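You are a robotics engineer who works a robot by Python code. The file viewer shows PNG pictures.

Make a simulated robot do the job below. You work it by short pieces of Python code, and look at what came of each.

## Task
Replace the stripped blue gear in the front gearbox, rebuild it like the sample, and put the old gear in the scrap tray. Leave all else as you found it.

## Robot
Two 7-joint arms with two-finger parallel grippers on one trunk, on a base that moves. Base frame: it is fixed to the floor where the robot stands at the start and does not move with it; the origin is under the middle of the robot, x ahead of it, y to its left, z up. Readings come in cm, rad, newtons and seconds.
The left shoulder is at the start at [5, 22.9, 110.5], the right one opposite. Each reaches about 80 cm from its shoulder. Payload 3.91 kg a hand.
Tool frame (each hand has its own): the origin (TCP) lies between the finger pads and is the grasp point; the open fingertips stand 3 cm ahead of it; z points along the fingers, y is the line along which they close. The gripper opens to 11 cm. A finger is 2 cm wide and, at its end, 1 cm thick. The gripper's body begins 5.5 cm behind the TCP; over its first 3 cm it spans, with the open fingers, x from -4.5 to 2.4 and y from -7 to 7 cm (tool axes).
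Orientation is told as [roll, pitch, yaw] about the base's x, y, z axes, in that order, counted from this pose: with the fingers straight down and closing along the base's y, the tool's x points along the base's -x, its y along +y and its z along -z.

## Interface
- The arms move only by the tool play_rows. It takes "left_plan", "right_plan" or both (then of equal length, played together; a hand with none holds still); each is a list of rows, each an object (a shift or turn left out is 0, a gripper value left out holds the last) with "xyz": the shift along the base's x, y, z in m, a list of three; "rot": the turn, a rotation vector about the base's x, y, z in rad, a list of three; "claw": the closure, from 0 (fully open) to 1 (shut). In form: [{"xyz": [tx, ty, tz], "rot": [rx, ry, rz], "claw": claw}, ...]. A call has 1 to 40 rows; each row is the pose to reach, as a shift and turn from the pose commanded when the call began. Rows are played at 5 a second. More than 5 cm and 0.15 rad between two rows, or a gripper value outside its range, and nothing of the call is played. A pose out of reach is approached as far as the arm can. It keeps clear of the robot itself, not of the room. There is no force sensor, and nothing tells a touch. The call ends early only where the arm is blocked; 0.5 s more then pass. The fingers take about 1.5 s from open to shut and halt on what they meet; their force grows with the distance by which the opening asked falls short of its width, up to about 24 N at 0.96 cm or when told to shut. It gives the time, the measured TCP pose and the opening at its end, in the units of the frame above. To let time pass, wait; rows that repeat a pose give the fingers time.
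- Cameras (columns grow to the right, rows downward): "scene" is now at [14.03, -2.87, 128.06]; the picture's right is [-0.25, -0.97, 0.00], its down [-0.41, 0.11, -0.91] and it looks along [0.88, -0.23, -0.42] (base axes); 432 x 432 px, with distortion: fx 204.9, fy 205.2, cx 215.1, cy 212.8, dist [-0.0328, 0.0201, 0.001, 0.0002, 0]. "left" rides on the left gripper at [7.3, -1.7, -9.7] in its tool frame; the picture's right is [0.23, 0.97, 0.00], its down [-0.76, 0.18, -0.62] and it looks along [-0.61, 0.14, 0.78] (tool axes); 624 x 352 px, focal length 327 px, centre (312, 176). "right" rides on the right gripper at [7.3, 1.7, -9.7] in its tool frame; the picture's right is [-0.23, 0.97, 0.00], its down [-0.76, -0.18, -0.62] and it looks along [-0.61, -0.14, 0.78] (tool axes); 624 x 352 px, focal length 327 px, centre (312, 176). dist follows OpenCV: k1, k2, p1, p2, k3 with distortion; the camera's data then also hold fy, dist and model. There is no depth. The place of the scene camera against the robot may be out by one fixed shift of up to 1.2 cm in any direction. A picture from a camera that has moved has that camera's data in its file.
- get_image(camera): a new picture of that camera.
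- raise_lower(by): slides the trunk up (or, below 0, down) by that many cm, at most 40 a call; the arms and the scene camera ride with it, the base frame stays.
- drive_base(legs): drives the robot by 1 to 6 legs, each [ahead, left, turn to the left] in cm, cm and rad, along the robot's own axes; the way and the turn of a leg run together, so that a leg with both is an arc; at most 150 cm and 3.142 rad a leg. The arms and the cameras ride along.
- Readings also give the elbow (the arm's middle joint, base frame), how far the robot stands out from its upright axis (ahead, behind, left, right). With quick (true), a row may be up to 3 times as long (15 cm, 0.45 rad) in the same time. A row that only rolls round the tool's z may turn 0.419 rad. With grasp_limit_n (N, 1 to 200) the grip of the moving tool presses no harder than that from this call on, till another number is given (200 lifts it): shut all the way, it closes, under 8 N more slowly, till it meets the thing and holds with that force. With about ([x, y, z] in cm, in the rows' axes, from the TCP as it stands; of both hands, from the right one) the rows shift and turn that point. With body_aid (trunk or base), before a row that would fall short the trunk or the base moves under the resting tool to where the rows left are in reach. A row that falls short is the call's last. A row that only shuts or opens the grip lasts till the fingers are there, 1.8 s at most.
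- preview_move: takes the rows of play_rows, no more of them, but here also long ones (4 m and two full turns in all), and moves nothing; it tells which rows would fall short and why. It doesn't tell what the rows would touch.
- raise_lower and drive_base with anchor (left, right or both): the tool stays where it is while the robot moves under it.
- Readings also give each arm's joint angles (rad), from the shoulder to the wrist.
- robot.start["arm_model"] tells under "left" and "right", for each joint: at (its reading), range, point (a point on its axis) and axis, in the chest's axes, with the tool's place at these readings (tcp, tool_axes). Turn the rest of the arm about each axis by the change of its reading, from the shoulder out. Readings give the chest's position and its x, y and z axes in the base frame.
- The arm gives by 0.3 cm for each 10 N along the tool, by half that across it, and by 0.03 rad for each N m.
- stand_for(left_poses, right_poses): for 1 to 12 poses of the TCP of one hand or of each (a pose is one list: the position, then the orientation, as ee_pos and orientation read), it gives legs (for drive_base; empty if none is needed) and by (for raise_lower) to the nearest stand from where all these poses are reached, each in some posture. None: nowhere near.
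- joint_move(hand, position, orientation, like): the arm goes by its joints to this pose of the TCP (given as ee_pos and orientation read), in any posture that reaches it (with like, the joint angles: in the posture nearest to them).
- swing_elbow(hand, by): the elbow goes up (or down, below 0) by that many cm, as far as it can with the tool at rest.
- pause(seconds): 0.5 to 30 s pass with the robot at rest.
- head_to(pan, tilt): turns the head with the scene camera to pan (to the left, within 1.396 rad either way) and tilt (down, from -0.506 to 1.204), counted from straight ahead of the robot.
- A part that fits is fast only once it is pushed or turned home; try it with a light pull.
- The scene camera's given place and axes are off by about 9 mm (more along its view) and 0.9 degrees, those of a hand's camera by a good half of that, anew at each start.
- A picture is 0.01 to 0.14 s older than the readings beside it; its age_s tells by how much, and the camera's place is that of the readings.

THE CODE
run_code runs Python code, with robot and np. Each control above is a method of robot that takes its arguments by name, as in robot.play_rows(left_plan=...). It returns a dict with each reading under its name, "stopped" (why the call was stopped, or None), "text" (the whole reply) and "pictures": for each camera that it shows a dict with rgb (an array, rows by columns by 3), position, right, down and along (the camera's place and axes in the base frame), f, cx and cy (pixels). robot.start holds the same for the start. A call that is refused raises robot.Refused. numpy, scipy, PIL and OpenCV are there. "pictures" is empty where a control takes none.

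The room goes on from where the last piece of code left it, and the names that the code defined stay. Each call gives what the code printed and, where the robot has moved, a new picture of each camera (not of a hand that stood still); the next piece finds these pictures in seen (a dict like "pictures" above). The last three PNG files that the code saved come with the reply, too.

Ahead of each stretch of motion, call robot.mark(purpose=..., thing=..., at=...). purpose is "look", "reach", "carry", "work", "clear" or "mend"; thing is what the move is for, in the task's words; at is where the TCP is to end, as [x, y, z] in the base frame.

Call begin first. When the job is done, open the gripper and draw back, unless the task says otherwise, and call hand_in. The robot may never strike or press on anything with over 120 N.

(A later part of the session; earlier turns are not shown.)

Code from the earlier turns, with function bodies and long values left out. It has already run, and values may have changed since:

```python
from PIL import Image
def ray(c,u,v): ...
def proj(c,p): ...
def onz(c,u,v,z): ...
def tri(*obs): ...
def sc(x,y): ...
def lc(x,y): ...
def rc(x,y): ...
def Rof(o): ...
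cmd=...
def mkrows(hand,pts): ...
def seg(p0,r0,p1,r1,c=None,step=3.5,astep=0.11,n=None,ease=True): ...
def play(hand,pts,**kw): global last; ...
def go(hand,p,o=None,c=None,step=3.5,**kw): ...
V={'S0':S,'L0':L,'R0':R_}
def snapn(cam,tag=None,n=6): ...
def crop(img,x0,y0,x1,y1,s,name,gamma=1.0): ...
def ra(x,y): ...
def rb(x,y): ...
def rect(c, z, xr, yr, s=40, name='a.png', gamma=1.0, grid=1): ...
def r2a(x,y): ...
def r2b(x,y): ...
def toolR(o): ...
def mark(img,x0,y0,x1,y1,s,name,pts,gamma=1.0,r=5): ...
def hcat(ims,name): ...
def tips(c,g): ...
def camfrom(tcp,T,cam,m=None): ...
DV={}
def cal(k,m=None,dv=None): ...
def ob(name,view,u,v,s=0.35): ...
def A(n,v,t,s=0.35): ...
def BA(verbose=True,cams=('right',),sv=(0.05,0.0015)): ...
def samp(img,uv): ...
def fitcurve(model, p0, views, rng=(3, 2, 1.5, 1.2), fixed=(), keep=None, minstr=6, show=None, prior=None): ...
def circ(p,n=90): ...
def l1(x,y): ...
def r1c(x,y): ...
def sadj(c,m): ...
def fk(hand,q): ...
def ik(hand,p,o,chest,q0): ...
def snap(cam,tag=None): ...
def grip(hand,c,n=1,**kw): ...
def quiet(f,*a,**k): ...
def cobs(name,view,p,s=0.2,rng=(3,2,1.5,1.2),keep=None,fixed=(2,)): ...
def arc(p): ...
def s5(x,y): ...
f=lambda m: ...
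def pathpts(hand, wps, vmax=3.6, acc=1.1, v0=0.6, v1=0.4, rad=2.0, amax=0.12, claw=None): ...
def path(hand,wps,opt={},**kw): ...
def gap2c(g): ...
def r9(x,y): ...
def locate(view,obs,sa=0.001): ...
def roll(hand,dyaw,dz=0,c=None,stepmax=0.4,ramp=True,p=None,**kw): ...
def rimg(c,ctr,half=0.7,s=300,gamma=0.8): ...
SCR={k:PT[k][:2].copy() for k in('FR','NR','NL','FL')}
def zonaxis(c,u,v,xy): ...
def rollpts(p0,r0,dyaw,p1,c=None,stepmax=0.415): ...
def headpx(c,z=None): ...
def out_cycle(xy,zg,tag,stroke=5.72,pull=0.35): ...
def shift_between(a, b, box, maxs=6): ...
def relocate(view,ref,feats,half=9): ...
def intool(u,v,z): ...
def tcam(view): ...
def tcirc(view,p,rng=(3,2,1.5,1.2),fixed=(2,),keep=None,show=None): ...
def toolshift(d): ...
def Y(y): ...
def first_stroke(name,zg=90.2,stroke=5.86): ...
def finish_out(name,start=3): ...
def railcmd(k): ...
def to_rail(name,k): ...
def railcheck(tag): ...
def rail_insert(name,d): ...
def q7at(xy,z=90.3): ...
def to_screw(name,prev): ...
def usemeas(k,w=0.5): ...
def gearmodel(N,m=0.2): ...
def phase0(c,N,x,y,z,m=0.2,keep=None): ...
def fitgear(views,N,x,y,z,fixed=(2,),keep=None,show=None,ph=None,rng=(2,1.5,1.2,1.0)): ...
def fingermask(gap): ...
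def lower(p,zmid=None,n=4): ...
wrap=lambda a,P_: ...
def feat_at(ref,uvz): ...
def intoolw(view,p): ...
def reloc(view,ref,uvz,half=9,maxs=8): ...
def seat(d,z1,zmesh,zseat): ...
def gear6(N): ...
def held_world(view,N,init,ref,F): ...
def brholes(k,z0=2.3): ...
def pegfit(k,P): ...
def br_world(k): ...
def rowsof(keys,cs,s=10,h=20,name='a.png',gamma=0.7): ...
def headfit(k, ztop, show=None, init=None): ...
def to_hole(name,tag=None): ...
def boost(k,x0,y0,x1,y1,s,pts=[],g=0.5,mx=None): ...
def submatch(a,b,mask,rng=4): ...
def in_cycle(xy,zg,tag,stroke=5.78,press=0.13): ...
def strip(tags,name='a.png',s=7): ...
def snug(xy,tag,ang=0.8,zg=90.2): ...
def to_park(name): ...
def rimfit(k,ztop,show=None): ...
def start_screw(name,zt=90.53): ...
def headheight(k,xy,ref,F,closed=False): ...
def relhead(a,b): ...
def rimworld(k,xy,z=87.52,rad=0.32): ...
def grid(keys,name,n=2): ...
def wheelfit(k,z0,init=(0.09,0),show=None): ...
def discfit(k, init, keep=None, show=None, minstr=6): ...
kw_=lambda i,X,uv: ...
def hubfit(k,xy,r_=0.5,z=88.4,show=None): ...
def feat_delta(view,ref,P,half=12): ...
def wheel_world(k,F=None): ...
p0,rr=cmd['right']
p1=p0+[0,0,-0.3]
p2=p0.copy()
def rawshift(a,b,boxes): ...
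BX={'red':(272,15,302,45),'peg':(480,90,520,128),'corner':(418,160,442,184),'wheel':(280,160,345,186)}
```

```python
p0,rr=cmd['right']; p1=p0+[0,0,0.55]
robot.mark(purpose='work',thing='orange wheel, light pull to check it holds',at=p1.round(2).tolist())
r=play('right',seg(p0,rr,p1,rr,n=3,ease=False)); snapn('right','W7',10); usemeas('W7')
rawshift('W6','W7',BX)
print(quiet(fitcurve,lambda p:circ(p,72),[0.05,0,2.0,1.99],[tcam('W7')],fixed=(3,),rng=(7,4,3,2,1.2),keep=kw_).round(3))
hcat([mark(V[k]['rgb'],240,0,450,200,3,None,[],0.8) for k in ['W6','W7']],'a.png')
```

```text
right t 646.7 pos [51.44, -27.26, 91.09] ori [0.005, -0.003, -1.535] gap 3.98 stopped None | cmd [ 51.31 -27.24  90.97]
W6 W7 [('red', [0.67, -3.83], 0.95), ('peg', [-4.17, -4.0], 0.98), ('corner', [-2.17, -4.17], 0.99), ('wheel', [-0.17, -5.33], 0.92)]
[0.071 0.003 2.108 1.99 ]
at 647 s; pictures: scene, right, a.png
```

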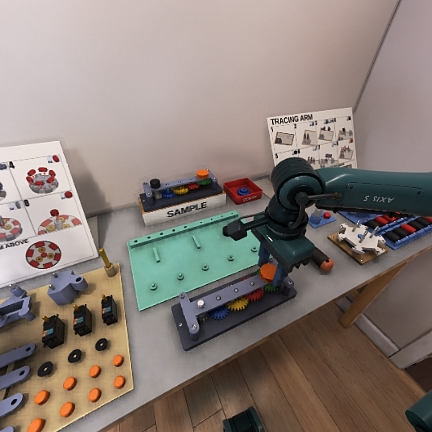

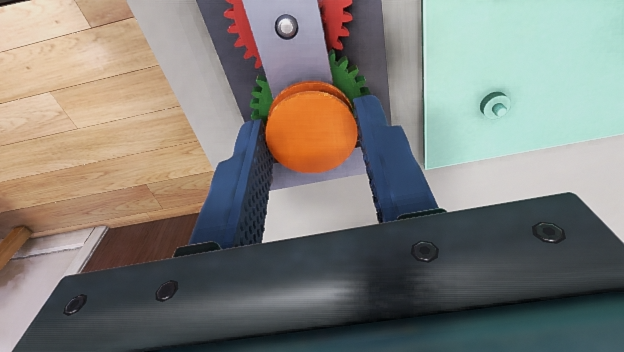

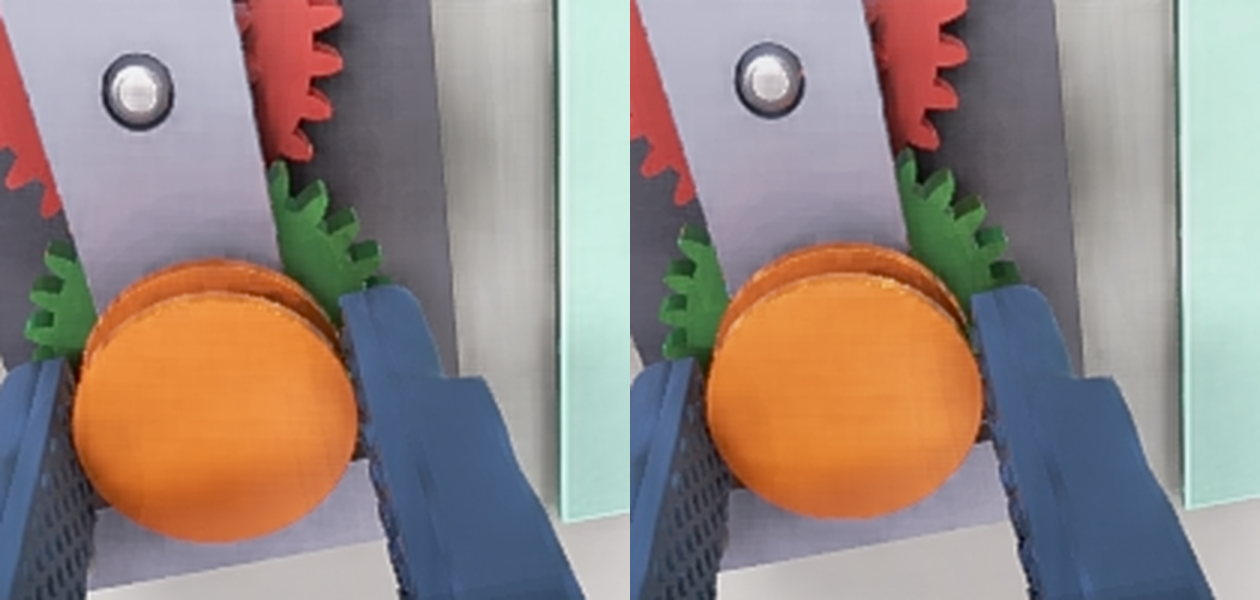

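```python
robot.mark(purpose='clear',thing='orange wheel',at=[51.3,-27.24,93.5])
r=grip('right',gap2c(5.4),grasp_limit_n=200); snapn('right','W8',12); usemeas('W8')
C=reloc('W8','R4',[(286,30,87.35),(263,188,87.52)],half=8)
def wheel_abs(k):
    return quiet(fitcurve,lambda p:circ(p,72),[51.33,-27.2,88.8,1.995],[cal(k)],fixed=(2,3),rng=(5,3,2,1.2),keep=lambda i,X,uv:X[:,1]<-26.5).round(3)
print(wheel_abs('R4'),wheel_abs('W8'))
print('FR',feat_delta('W8','R4',[*SCR['FR'],87.52],6))
hcat([rimg(cal(k),[51.3,-27.2,88.8],4.6,70) for k in ['R4','W8']],'a.png')
grid(['R4','W8'],'b.png')
```

```text
right t 647.3 pos [51.45, -27.26, 91.1] ori [0.005, -0.003, -1.535] gap 5.35 stopped None | cmd [ 51.31 -27.24  90.97]
   (286, 30) [ 0.5  -0.17] 0.97   (263, 188) [ 0.67 -0.33] 0.81
W8 offset [-0.022  0.007  0.033 -0.    -0.    -0.   ] cost 0.2
[ 51.311 -27.172  88.8     1.995] [ 51.341 -27.219  88.8     1.995]
FR (array([ 0.008, -0.002,  0.   ]), np.float32(0.92))
at 647 s; pictures: scene, right, a.png, b.png
```

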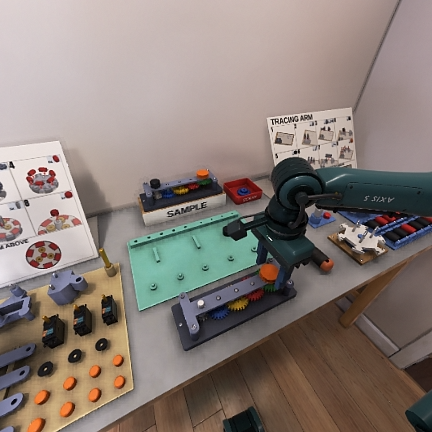

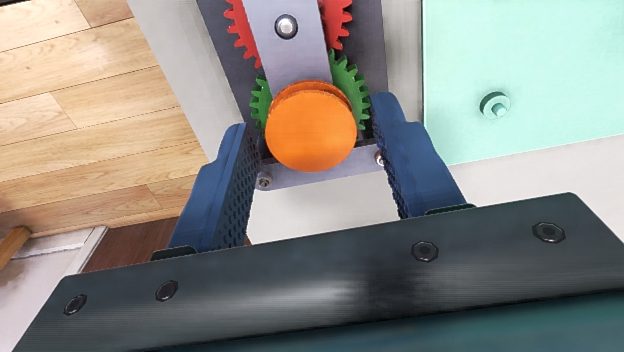

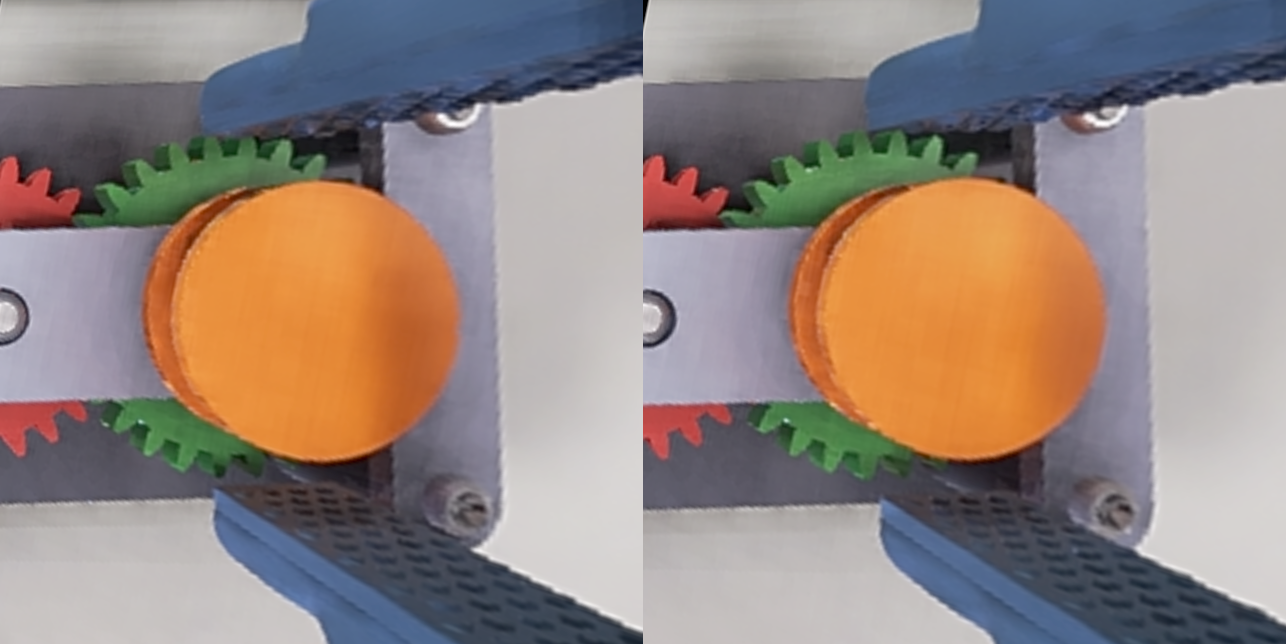

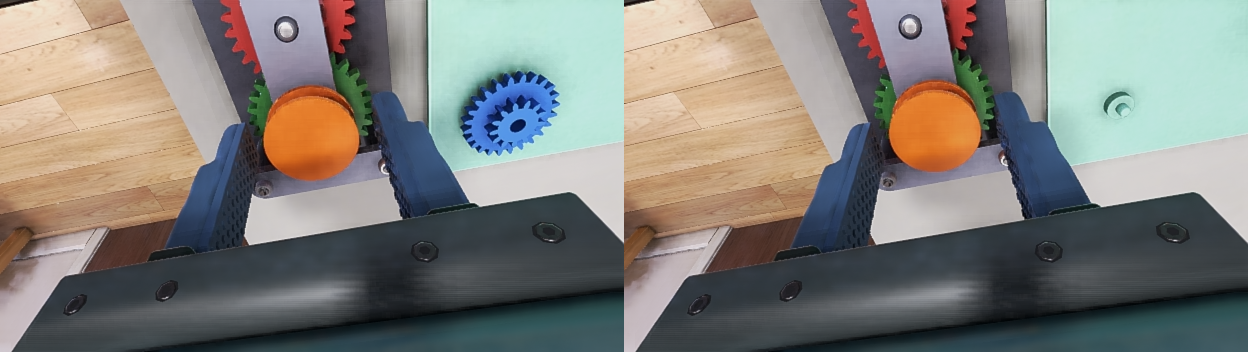

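```python
DV.pop('W4',None)
for k in ['W6','W7','W8']:
    C=quiet(reloc,k,'W4',[(286,30,87.35),(499,108,83.05),(431,168,82.47),(262,12,87.15)][:3],half=11)
    g_=quiet(fitcurve,lambda p:circ(p,72),[51.33,-27.2,88.8,1.995],[cal(k)],fixed=(3,),rng=(5,3,2,1.2),keep=lambda i,X,uv:X[:,1]<-26.3).round(3)
    print(k,DV[k].round(3),wheel_abs(k),g_,'green teeth',feat_delta(k,'W4',onz(cal('W4'),345,65,86.4),8))
print('W4',wheel_abs('W4'))
```

```text
W6 [-0.059  0.024  0.174 -0.002  0.001 -0.002] [ 51.276 -27.462  88.8     1.995] [ 51.282 -27.274  89.022   1.995] green teeth (array([ 0.034, -0.075,  0.   ]), np.float32(0.97))
W7 [-0.095 -0.05   0.111 -0.002  0.001 -0.002] [ 51.266 -27.419  88.8     1.995] [ 51.288 -27.256  89.003   1.995] green teeth (array([ 0.045, -0.063,  0.   ]), np.float32(0.98))
W8 [-0.075 -0.074 -0.019 -0.    -0.    -0.   ] [ 51.293 -27.258  88.8     1.995] [ 51.295 -27.251  88.809   1.995] green teeth (array([0.031, 0.009, 0.   ]), np.float32(0.96))
W4 [ 51.281 -27.274  88.8     1.995]
at 647 s; pictures: none, as the robot has not moved
```

```python
p0,rr=cmd['right']; h=np.array([71.03,-27.24,85.58])
robot.mark(purpose='reach',thing='black knob of the gearbox',at=h.round(2).tolist())
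r=path('right',[[p0[0],p0[1],93.4],[h[0],h[1],92.0],[h[0],h[1],87.9]],rad=[1.2,3.0],v0=0.3,claw=lambda f:gap2c(5.4-1.0*min(1,max(0,(f-0.2)/0.4))))
snapn('right','K0',10); usemeas('K0')
kk_=lambda i,X,uv:X[:,0]<0.55
for k in ['R11','R12','R13']: print(k,discfit(k,[0.12,0,1.33,1.48],kk_,minstr=3,show='b.png').round(3))
a=quiet(fitcurve,lambda p:circ(p,72),[0.1,0,3.75,1.48],[tcam('K0')],fixed=(3,),rng=(5,3,2,1.2),keep=kk_,show='a.png'); print(a.round(3))
```

```text
right t 650.0 pos [71.06, -27.3, 87.97] ori [0.004, -0.005, -1.535] gap 4.39 stopped None | cmd [ 71.03 -27.24  87.9 ]
R11 [0.183 0.    1.264 1.483]
R12 [0.159 0.    1.307 1.501]
R13 [0.139 0.    1.33  1.475]
[ 0.115 -0.072  3.669  1.48 ]
at 650 s; pictures: scene, right, b.png, a.png
```

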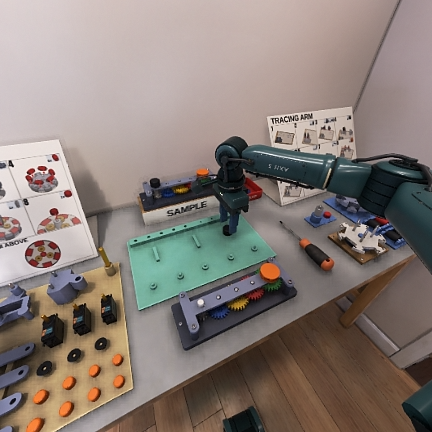

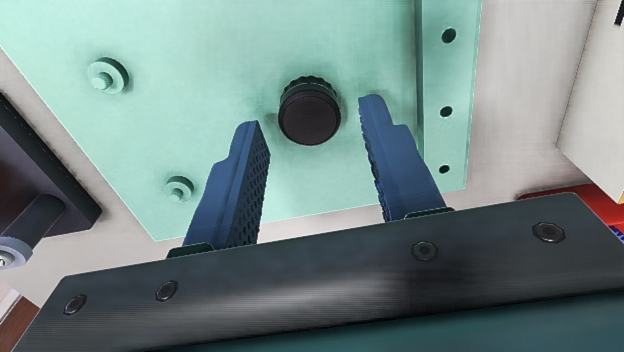

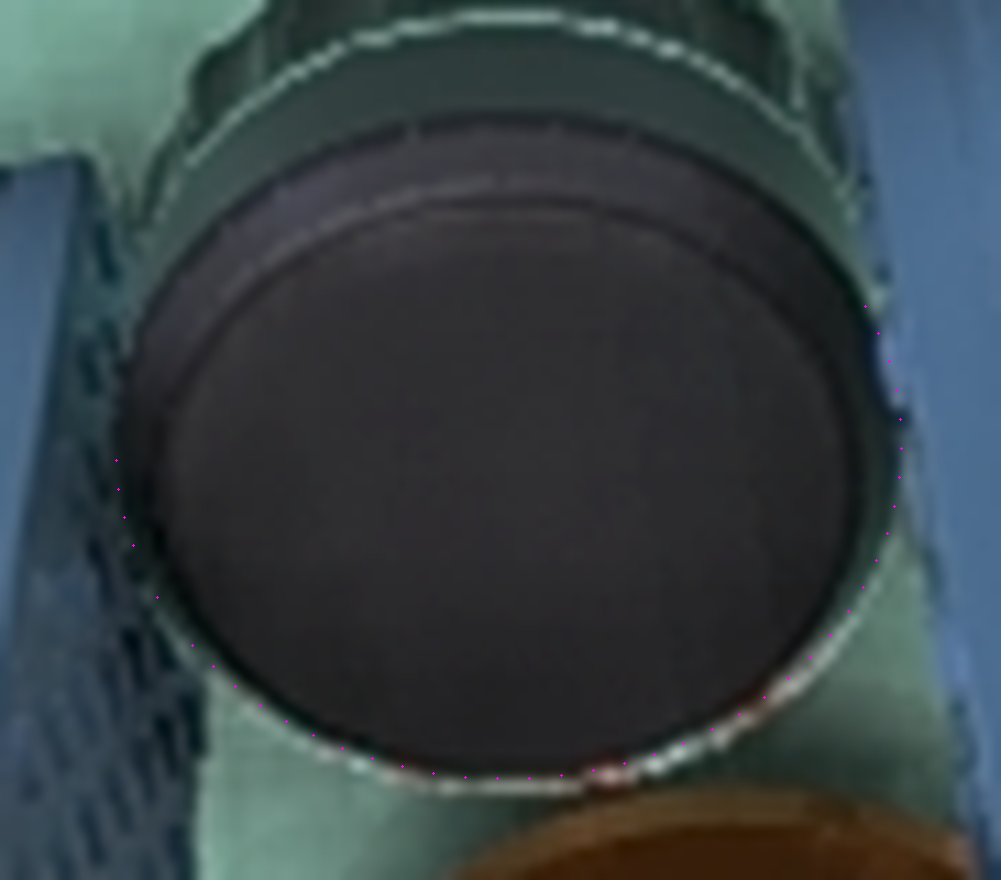

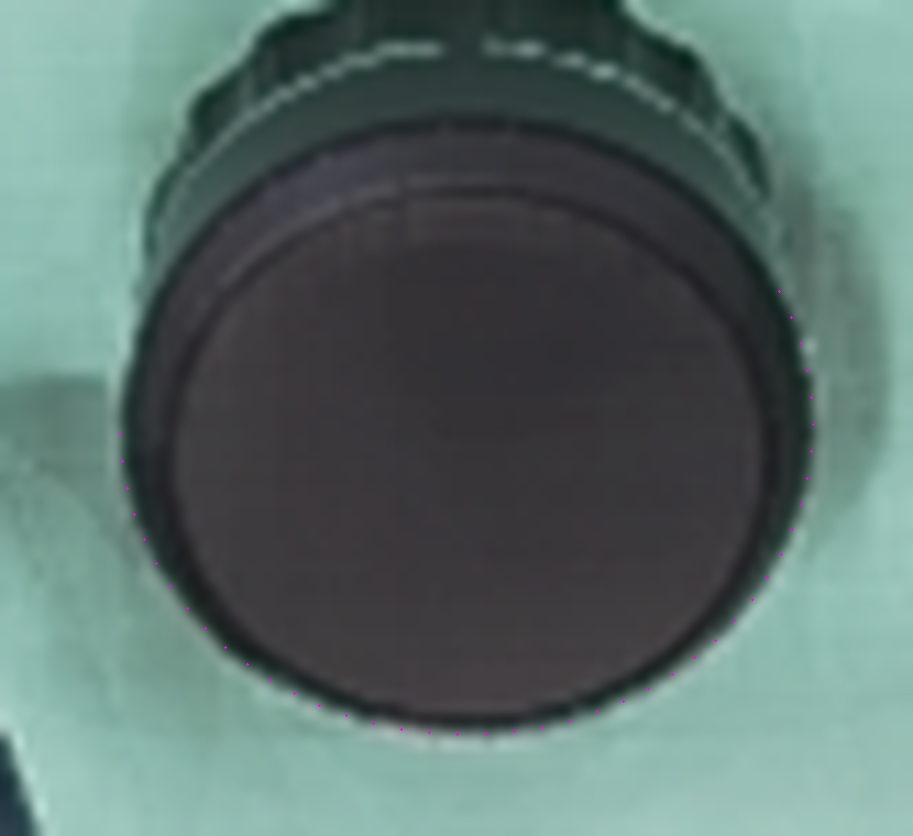

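```python
p=cmd['right'][0]+toolshift([0.02,-0.06]); p[2]=85.58
p0,rr=cmd['right']; r=play('right',[(q,r_,gap2c(4.4-0.9*k/4)) for k,(q,r_,_) in enumerate(seg(p0,rr,p,rr,n=4),1)])
r=grip('right',1.0); snapn('right','K1',8); usemeas('K1')
a=discfit('K1',[0.12,0,1.38,1.48],kk_,minstr=3); print(a.round(3))
CK=cal('R11'); KW=CK['tcp']+CK['T']@[0.15,0,1.32]; print('knob home',KW)
if 2.8<r['right_finger_gap']<3.1:
    tgt=np.array([KW[0]-0.02,KW[1]-0.03-a[0]+0.06])
    robot.mark(purpose='carry',thing='black knob onto the grey hub',at=[*tgt.round(2),90.4])
    p0,rr=cmd['right']
    r=path('right',[[p0[0],p0[1],92.8],[*tgt,93.4],[*tgt,92.05]],rad=[4.0,1.2],v0=0.3)
    snapn('right','K2',10); usemeas('K2')
    grid(['R12','K2'],'a.png')
```

```text
right t 651.5 pos [70.99, -27.34, 85.68] ori [0.005, -0.005, -1.535] gap 3.53 stopped None | cmd [ 70.97 -27.22  85.58]
right t 652.1 pos [70.98, -27.34, 85.68] ori [0.005, -0.005, -1.535] gap 2.94 stopped None | cmd [ 70.97 -27.22  85.58]
[0.044 0.    1.513 1.475]
knob home [ 50.84629537 -11.58136037  89.00485132]
right t 655.1 pos [50.91, -11.58, 92.03] ori [0.002, -0.003, -1.535] gap 2.93 stopped None | cmd [ 50.83 -11.6   92.05]
at 655 s; pictures: scene, right, a.png
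```

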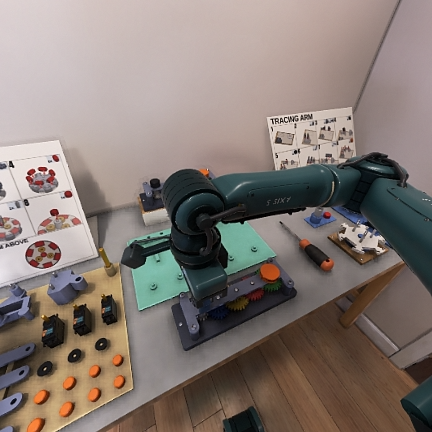

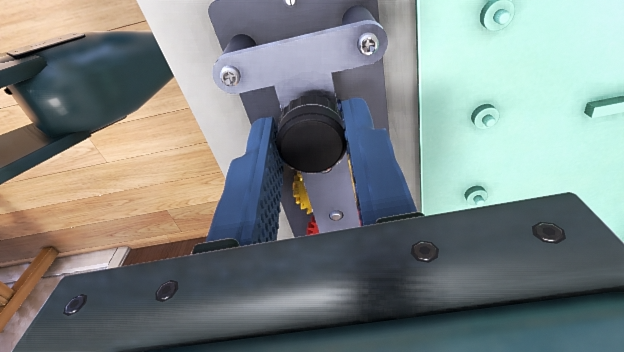

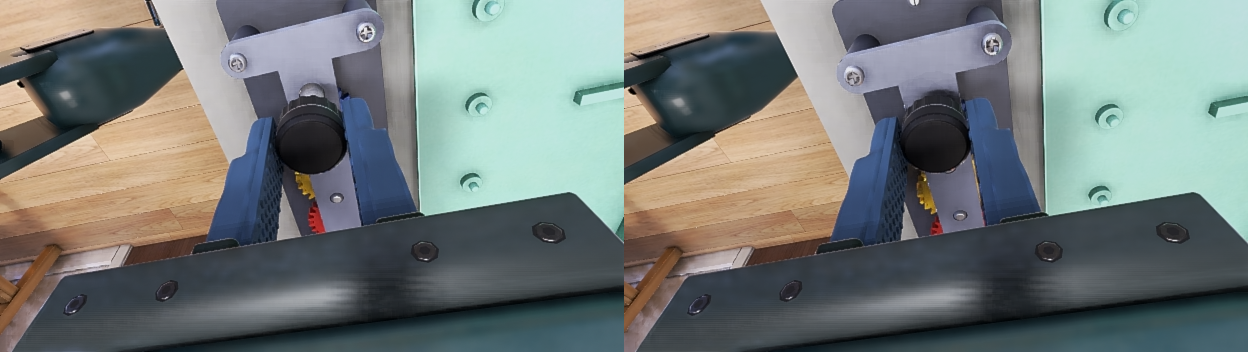

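```python
hcat([mark(V[k]['rgb'],268,80,356,180,5,None,[],0.5) for k in ['R12','K1','K2']],'a.png')
FK=[(222,88,87.52),(377,52,87.52),(515,17,83.05),(499,127,83.05)]
def knob_world(k):
    a=discfit(k,[0.05,0,1.5,1.48],kk_,minstr=3)
    b=quiet(fitcurve,lambda p:circ(p,72),[0.05,0,1.5,1.48],[tcam(k)],fixed=(2,3),rng=(3,2,1.2),keep=kk_,minstr=3)
    C=reloc(k,'R11',FK,half=10); W=C['tcp']+C['T']@b[:3]; print('inhand',a.round(3),b.round(3),'knob - home',(W-KW).round(3)); return W
W=knob_world('K2')
```

```text
(222, 88) [-1.33  1.67] 0.81   (377, 52) [-2.    1.83] 0.7   (515, 17) [-2.17  1.83] 0.96   (499, 127) [-1.67  1.17] 0.98
K2 offset [0.093 0.071 0.016 0.    0.    0.   ] cost 0.1
inhand [0.052 0.    1.53  1.484] [0.069 0.002 1.5   1.48 ] knob - home [0.118 0.13  1.551]
at 655 s; pictures: a.png
```

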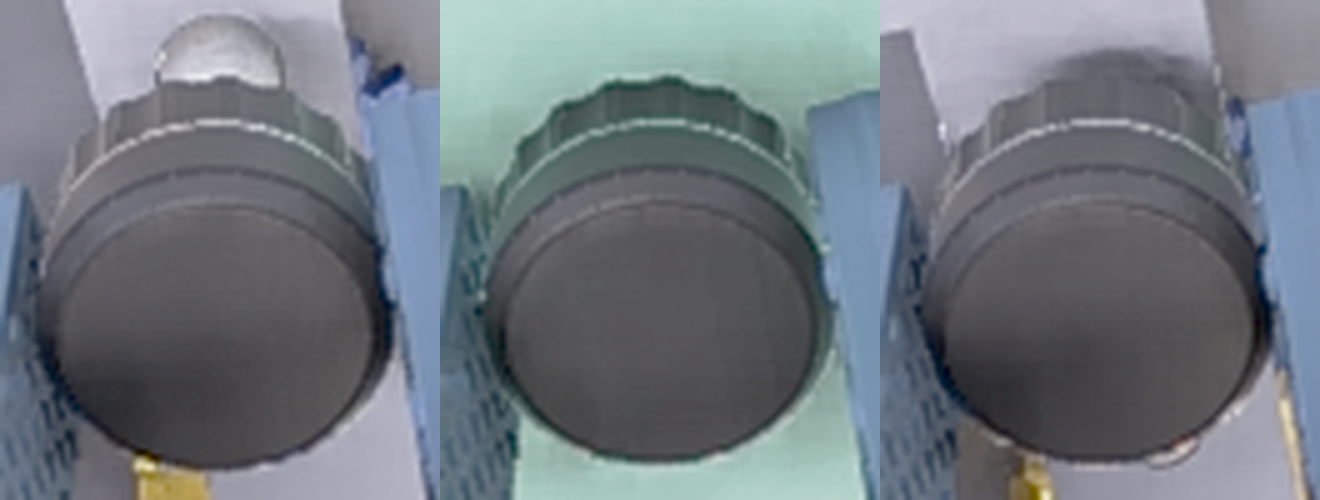

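```python
p0,rr=cmd['right']; p1=p0+[-0.10,-0.11,-0.2]
r=play('right',seg(p0,rr,p1,rr,n=2,ease=False)); snapn('right','K3',8); usemeas('K3'); W=knob_world('K3')
e=(W-KW)[:2]-[-0.025,-0.035]; print(e)
if np.abs(e).max()<0.075:
    p2=p1+[-0.5*e[0],-0.5*e[1],-0.75]; r=play('right',seg(p1,rr,p2,rr,n=4,ease=False)); snapn('right','K4',8); usemeas('K4'); W=knob_world('K4')
```

```text
right t 655.8 pos [50.8, -11.76, 91.96] ori [0.002, -0.003, -1.535] gap 2.93 stopped None | cmd [ 50.73 -11.71  91.85]
   (222, 88) [-1.    1.33] 0.89   (377, 52) [-1.   1.5] 0.71   (515, 17) [-1.    1.33] 0.97   (499, 127) [-0.83  1.  ] 0.97
K3 offset [ 0.058  0.043 -0.028  0.     0.     0.   ] cost 0.1
inhand [0.047 0.    1.539 1.486] [0.07  0.005 1.5   1.48 ] knob - home [-0.02  -0.042  1.372]
[ 0.00502009 -0.0071277 ]
right t 656.9 pos [50.7, -11.67, 91.09] ori [0.002, -0.003, -1.535] gap 2.93 stopped None | cmd [ 50.72 -11.7   91.1 ]
   (222, 88) [-2.17  0.17] 0.89   (377, 52) [-2.    0.17] 0.66   (515, 17) [-1.5   0.17] 0.97   (499, 127) [-1.17  0.17] 0.98
K4 offset [ 0.086 -0.018 -0.023  0.     0.     0.   ] cost 0.1
inhand [0.062 0.    1.52  1.482] [0.076 0.002 1.5   1.48 ] knob - home [-0.045 -0.051  0.567]
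at 657 s; pictures: scene, right
```

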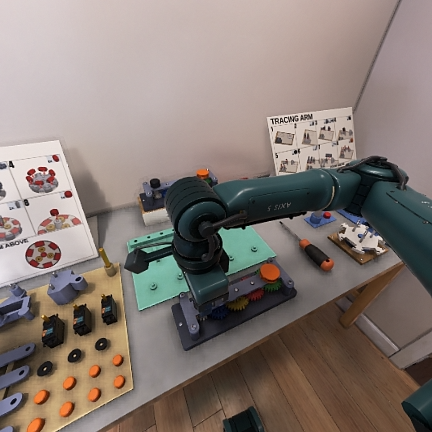

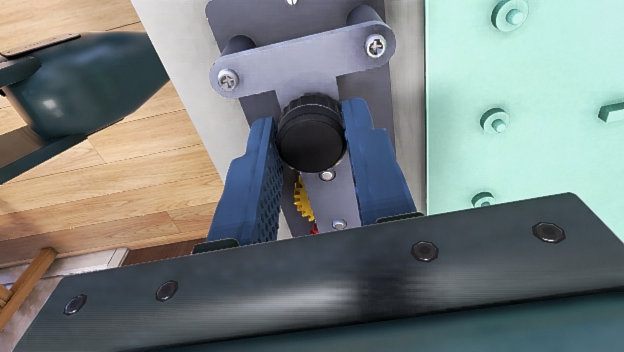

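```python
p0,rr=cmd['right']; p1=p0+[0.02,0.02,-1.2]
robot.mark(purpose='work',thing='black knob, press it home on its hub',at=p1.round(2).tolist())
r=play('right',seg(p0,rr,p1,rr,n=6,ease=False)); snapn('right','K5',10); usemeas('K5',1.0); W=knob_world('K5')
hcat([mark(V[k]['rgb'],200,20,410,200,3,None,[],0.7) for k in ['R11','K5']],'a.png')
```

```text
right t 658.3 pos [50.96, -11.65, 90.59] ori [0.005, -0.003, -1.535] gap 2.93 stopped None | cmd [ 50.74 -11.68  89.9 ]
   (222, 88) [ 2.33 -0.17] 0.89   (377, 52) [ 3.17 -0.33] 0.77   (515, 17) [3. 0.] 0.98   (499, 127) [2.33 0.17] 0.98
K5 offset [-0.115 -0.004 -0.054  0.     0.     0.   ] cost 0.5
inhand [0.055 0.    1.509 1.475] [0.069 0.002 1.5   1.48 ] knob - home [ 0.006 -0.008  0.031]
at 658 s; pictures: scene, right, a.png
```

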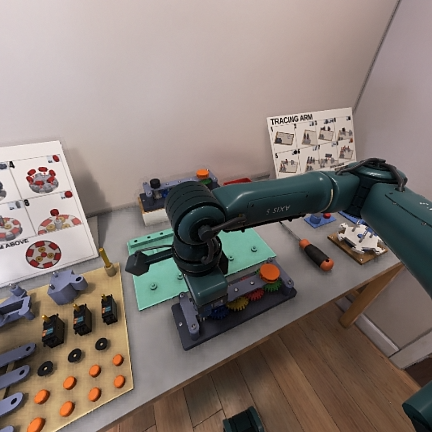

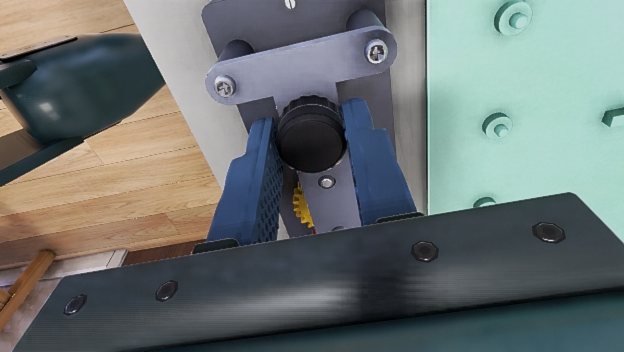

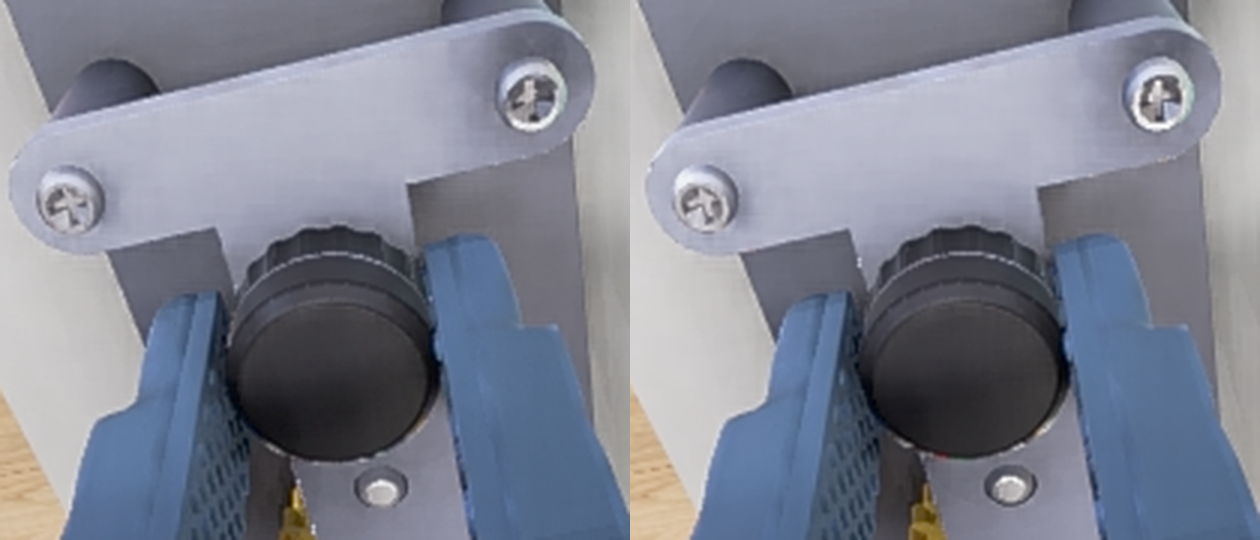

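```python
p0,rr=cmd['right']; p1=np.array([p0[0]+0.04,p0[1],90.48])
robot.mark(purpose='work',thing='black knob, light pull to check it holds',at=[*p1[:2].round(2),91.0])
r=play('right',seg(p0,rr,p1,rr,n=2,ease=False)); 
p2=p1+[0,0,0.55]
r=play('right',[(p1,rr,None)]+seg(p1,rr,p2,rr,n=3,ease=False),grasp_limit_n=2.0); snapn('right','K6',10); usemeas('K6')
a=quiet(fitcurve,lambda p:circ(p,72),[0.05,0,1.9,1.48],[tcam('K6')],fixed=(3,),rng=(6,4,3,2,1.2),keep=kk_,minstr=3); C=reloc('K6','R11',FK,half=10)
print(a.round(3),(C['tcp']+C['T']@a[:3]-KW).round(3))
hcat([mark(V[k]['rgb'],200,20,410,200,3,None,[],0.7) for k in ['K5','K6']],'a.png')
```

```text
right t 659.1 pos [50.97, -11.7, 90.6] ori [0.004, -0.001, -1.535] gap 2.93 stopped None | cmd [ 50.78 -11.68  90.48]
right t 660.5 pos [50.87, -11.78, 91.01] ori [0.004, -0.002, -1.536] gap 2.99 stopped None | cmd [ 50.78 -11.68  91.03]
   (222, 88) [-0.67  1.17] 0.9   (377, 52) [-0.33  1.5 ] 0.75   (515, 17) [0.17 1.67] 0.98   (499, 127) [0.17 1.67] 0.98
K6 offset [ 0.027  0.03  -0.084  0.001  0.     0.001] cost 2.0
[0.147 0.015 1.771 1.48 ] [0.025 0.025 0.16 ]
at 661 s; pictures: scene, right, a.png
```

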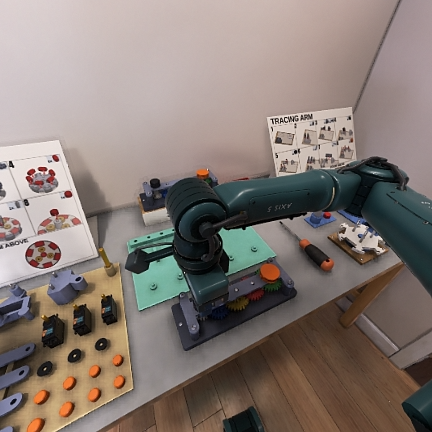

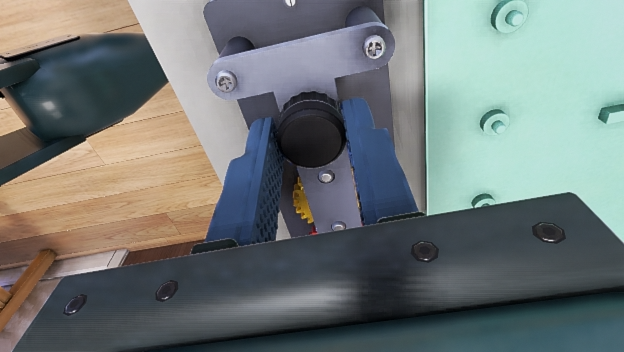

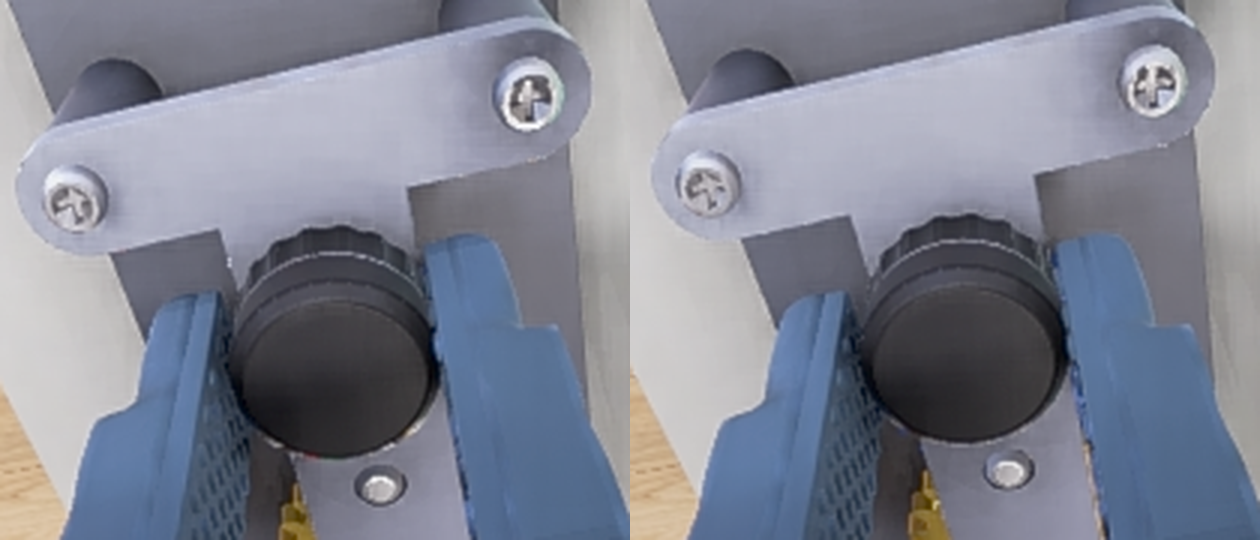

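```python
robot.mark(purpose='clear',thing='black knob',at=[50.8,-11.7,97])
r=grip('right',gap2c(4.4),grasp_limit_n=200); snapn('right','K7',12); usemeas('K7')
def knob_abs(k): return quiet(fitcurve,lambda p:circ(p,72),[50.85,-11.58,89.0,1.48],[cal(k)],fixed=(2,3),rng=(4,3,2,1.2),keep=lambda i,X,uv:X[:,1]<-11.2,minstr=3).round(3)
C=reloc('K7','R11',FK,half=10); C=quiet(reloc,'R10','R11',FK,half=10)
for k in ['R10','R11','K5','K6','K7']: print(k,knob_abs(k))
print(feat_delta('K7','R10',[50.85,-11.58,88.8],34))
hcat([rimg(cal(k),[50.85,-11.6,89.0],4.6,70,0.6) for k in ['R10','K7']],'a.png')
```

```text
right t 661.1 pos [50.79, -11.69, 91.17] ori [0.004, -0.002, -1.536] gap 4.38 stopped None | cmd [ 50.78 -11.68  91.03]
   (222, 88) [-2.17  0.17] 0.91   (377, 52) [-1.83  0.  ] 0.54   (515, 17) [-1.33  0.83] 0.97   (499, 127) [-1.17  0.83] 0.98
K7 offset [ 0.089 -0.01  -0.039  0.     0.     0.001] cost 1.5
R10 [ 50.896 -11.596  89.      1.48 ]
R11 [ 50.839 -11.601  89.      1.48 ]
K5 [ 50.85  -11.623  89.      1.48 ]
K6 [ 50.863 -11.684  89.      1.48 ]
K7 [ 50.904 -11.608  89.      1.48 ]
(array([-0.002, -0.008,  0.   ]), np.float32(0.95))
at 661 s; pictures: scene, right, a.png
```

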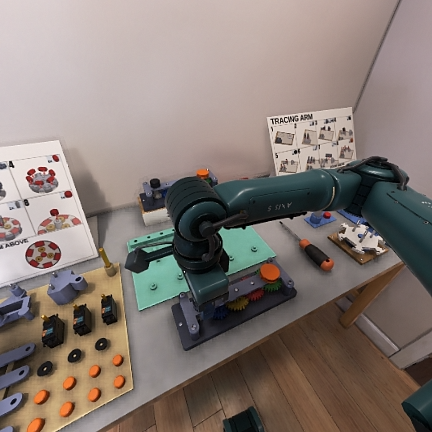

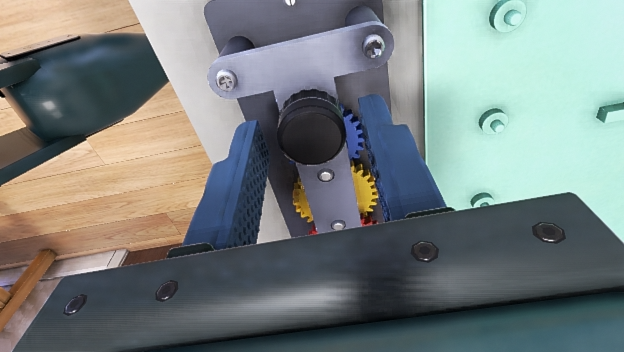

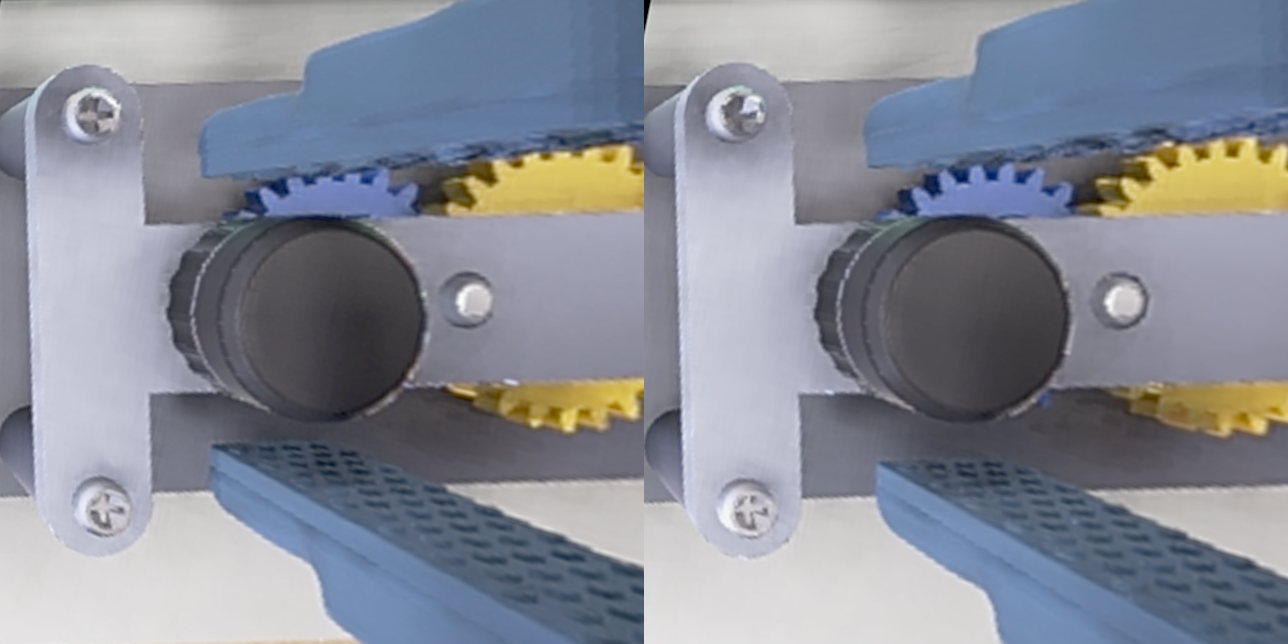

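```python
p0,rr=cmd['right']
robot.mark(purpose='clear',thing='rebuilt gearbox',at=[52,-27,106])
r=path('right',[[p0[0],p0[1],98.0],[52,-27,106]],rad=[4.0],v0=0.3,claw=lambda f:gap2c(4.4+6.6*min(1,max(0,(f-0.2)/0.6))))
c=snapn('right','E0',10); Image.fromarray(c['rgb']).resize((1248,704),Image.LANCZOS).save('a.png')
s=snapn('scene','SE',10); crop(s['rgb'],120,150,340,360,5,'b.png',0.85)
hcat([Image.fromarray(V[k]['rgb']).resize((648,648),Image.LANCZOS) for k in ['S4','SE']],'c.png')
```

```text
right t 663.5 pos [52.08, -27.13, 106.09] ori [0.0, -0.004, -1.534] gap 11.02 stopped None | cmd [ 52. -27. 106.]
at 663 s; pictures: scene, right, a.png, b.png, c.png
```

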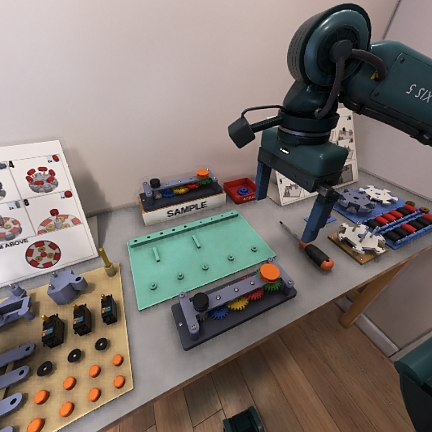

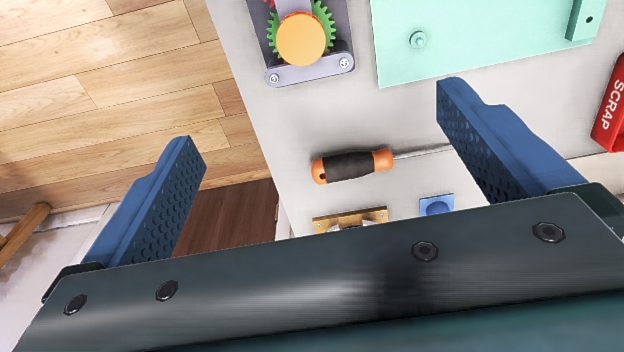

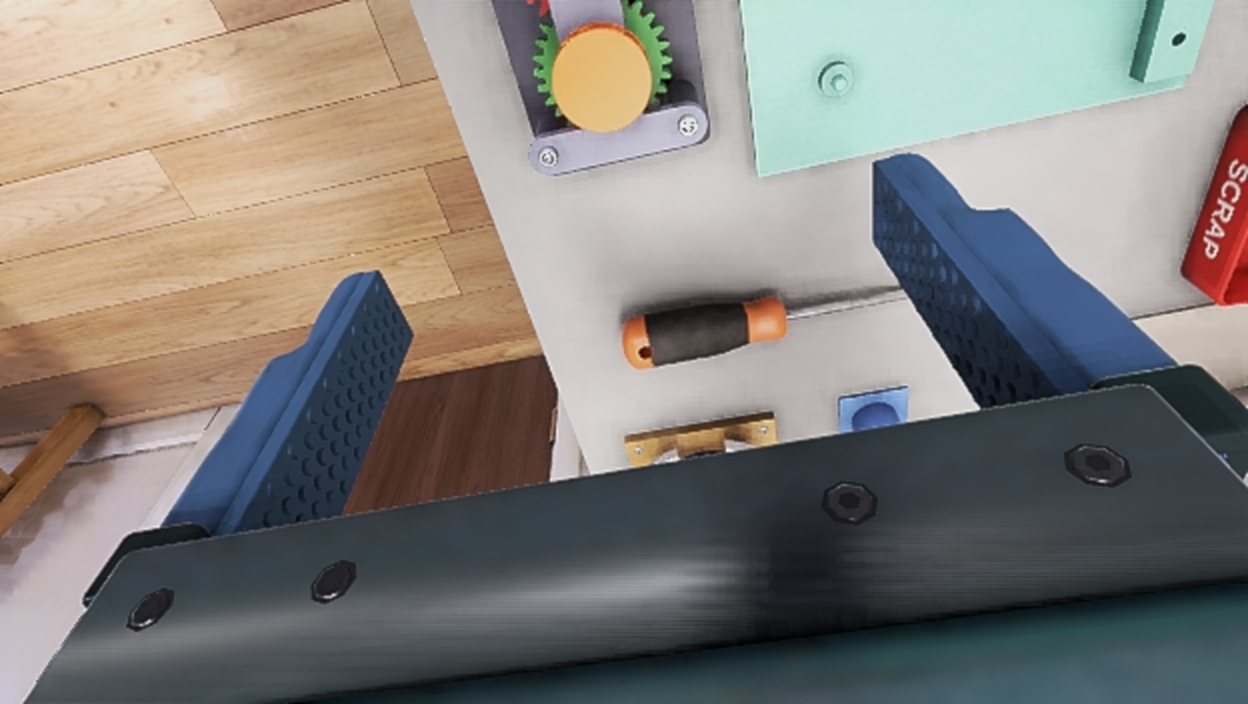

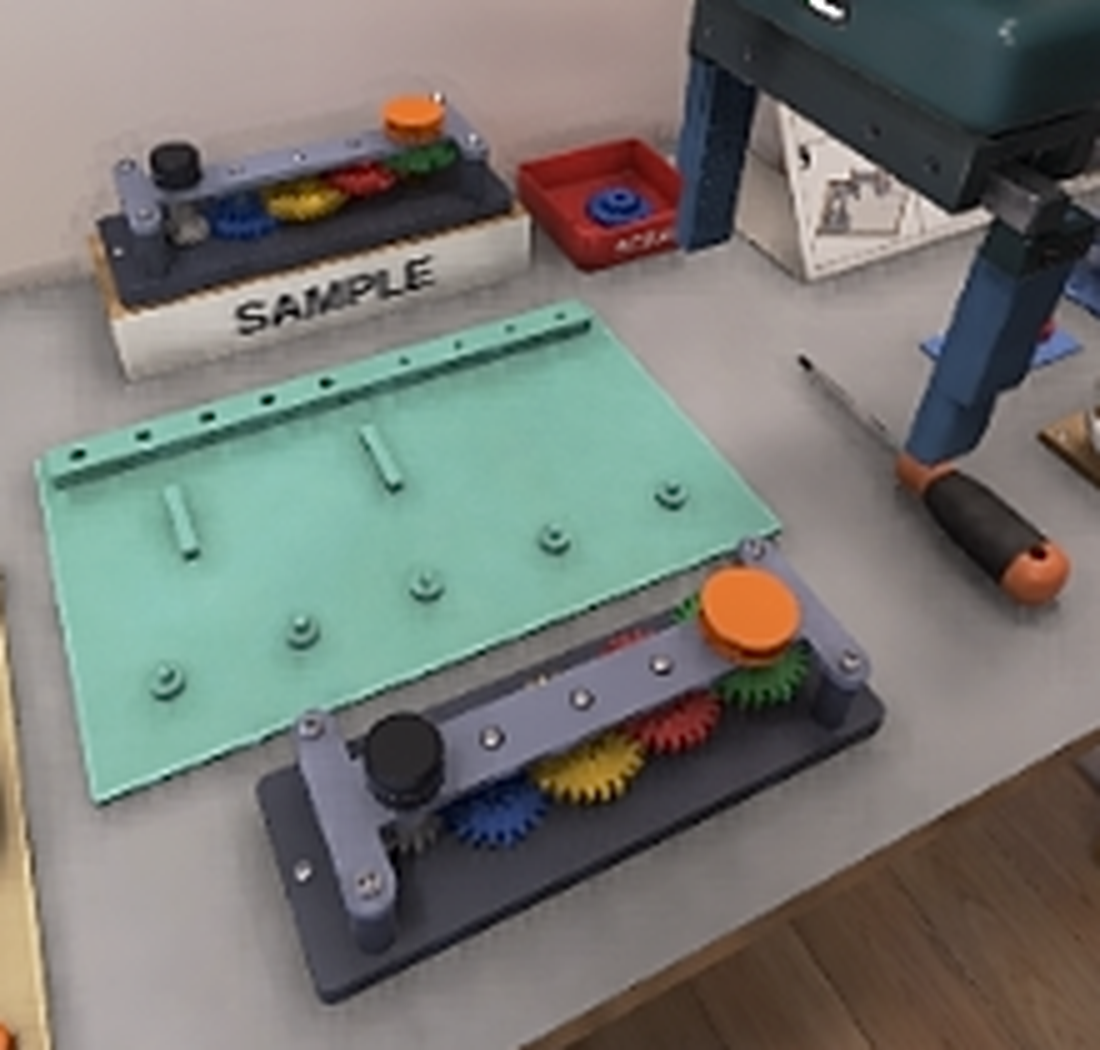

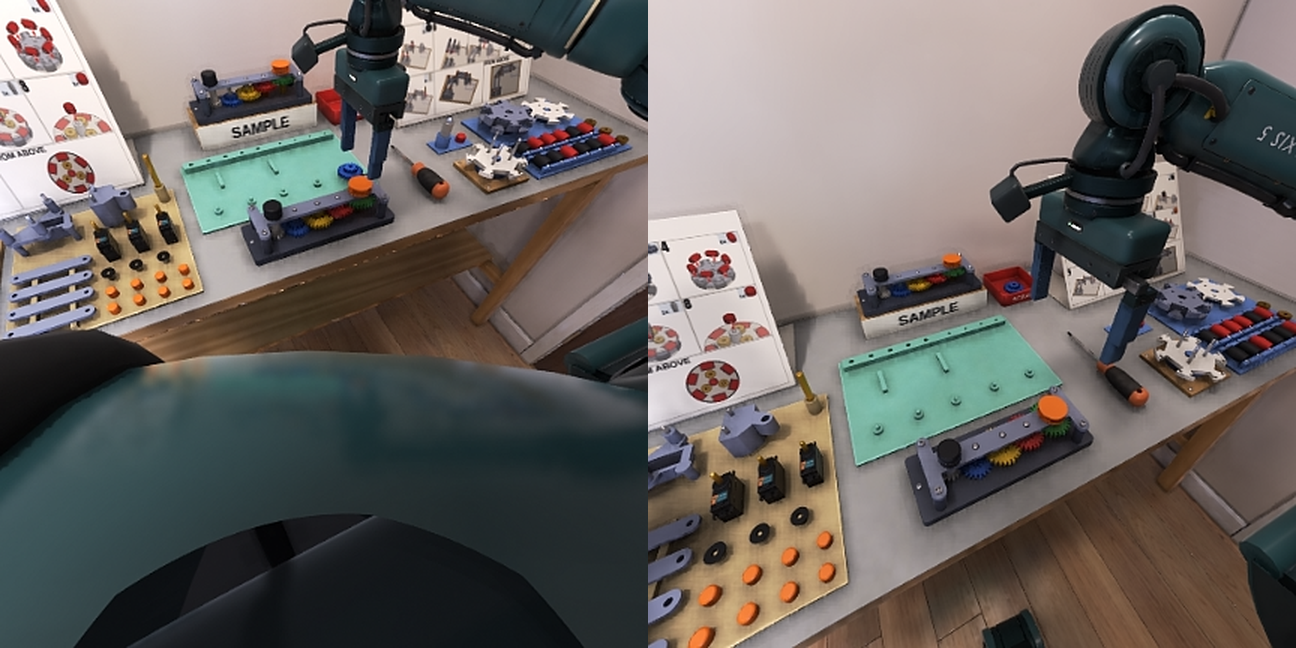

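Request:
hand_in()

```text
Handed in.
```

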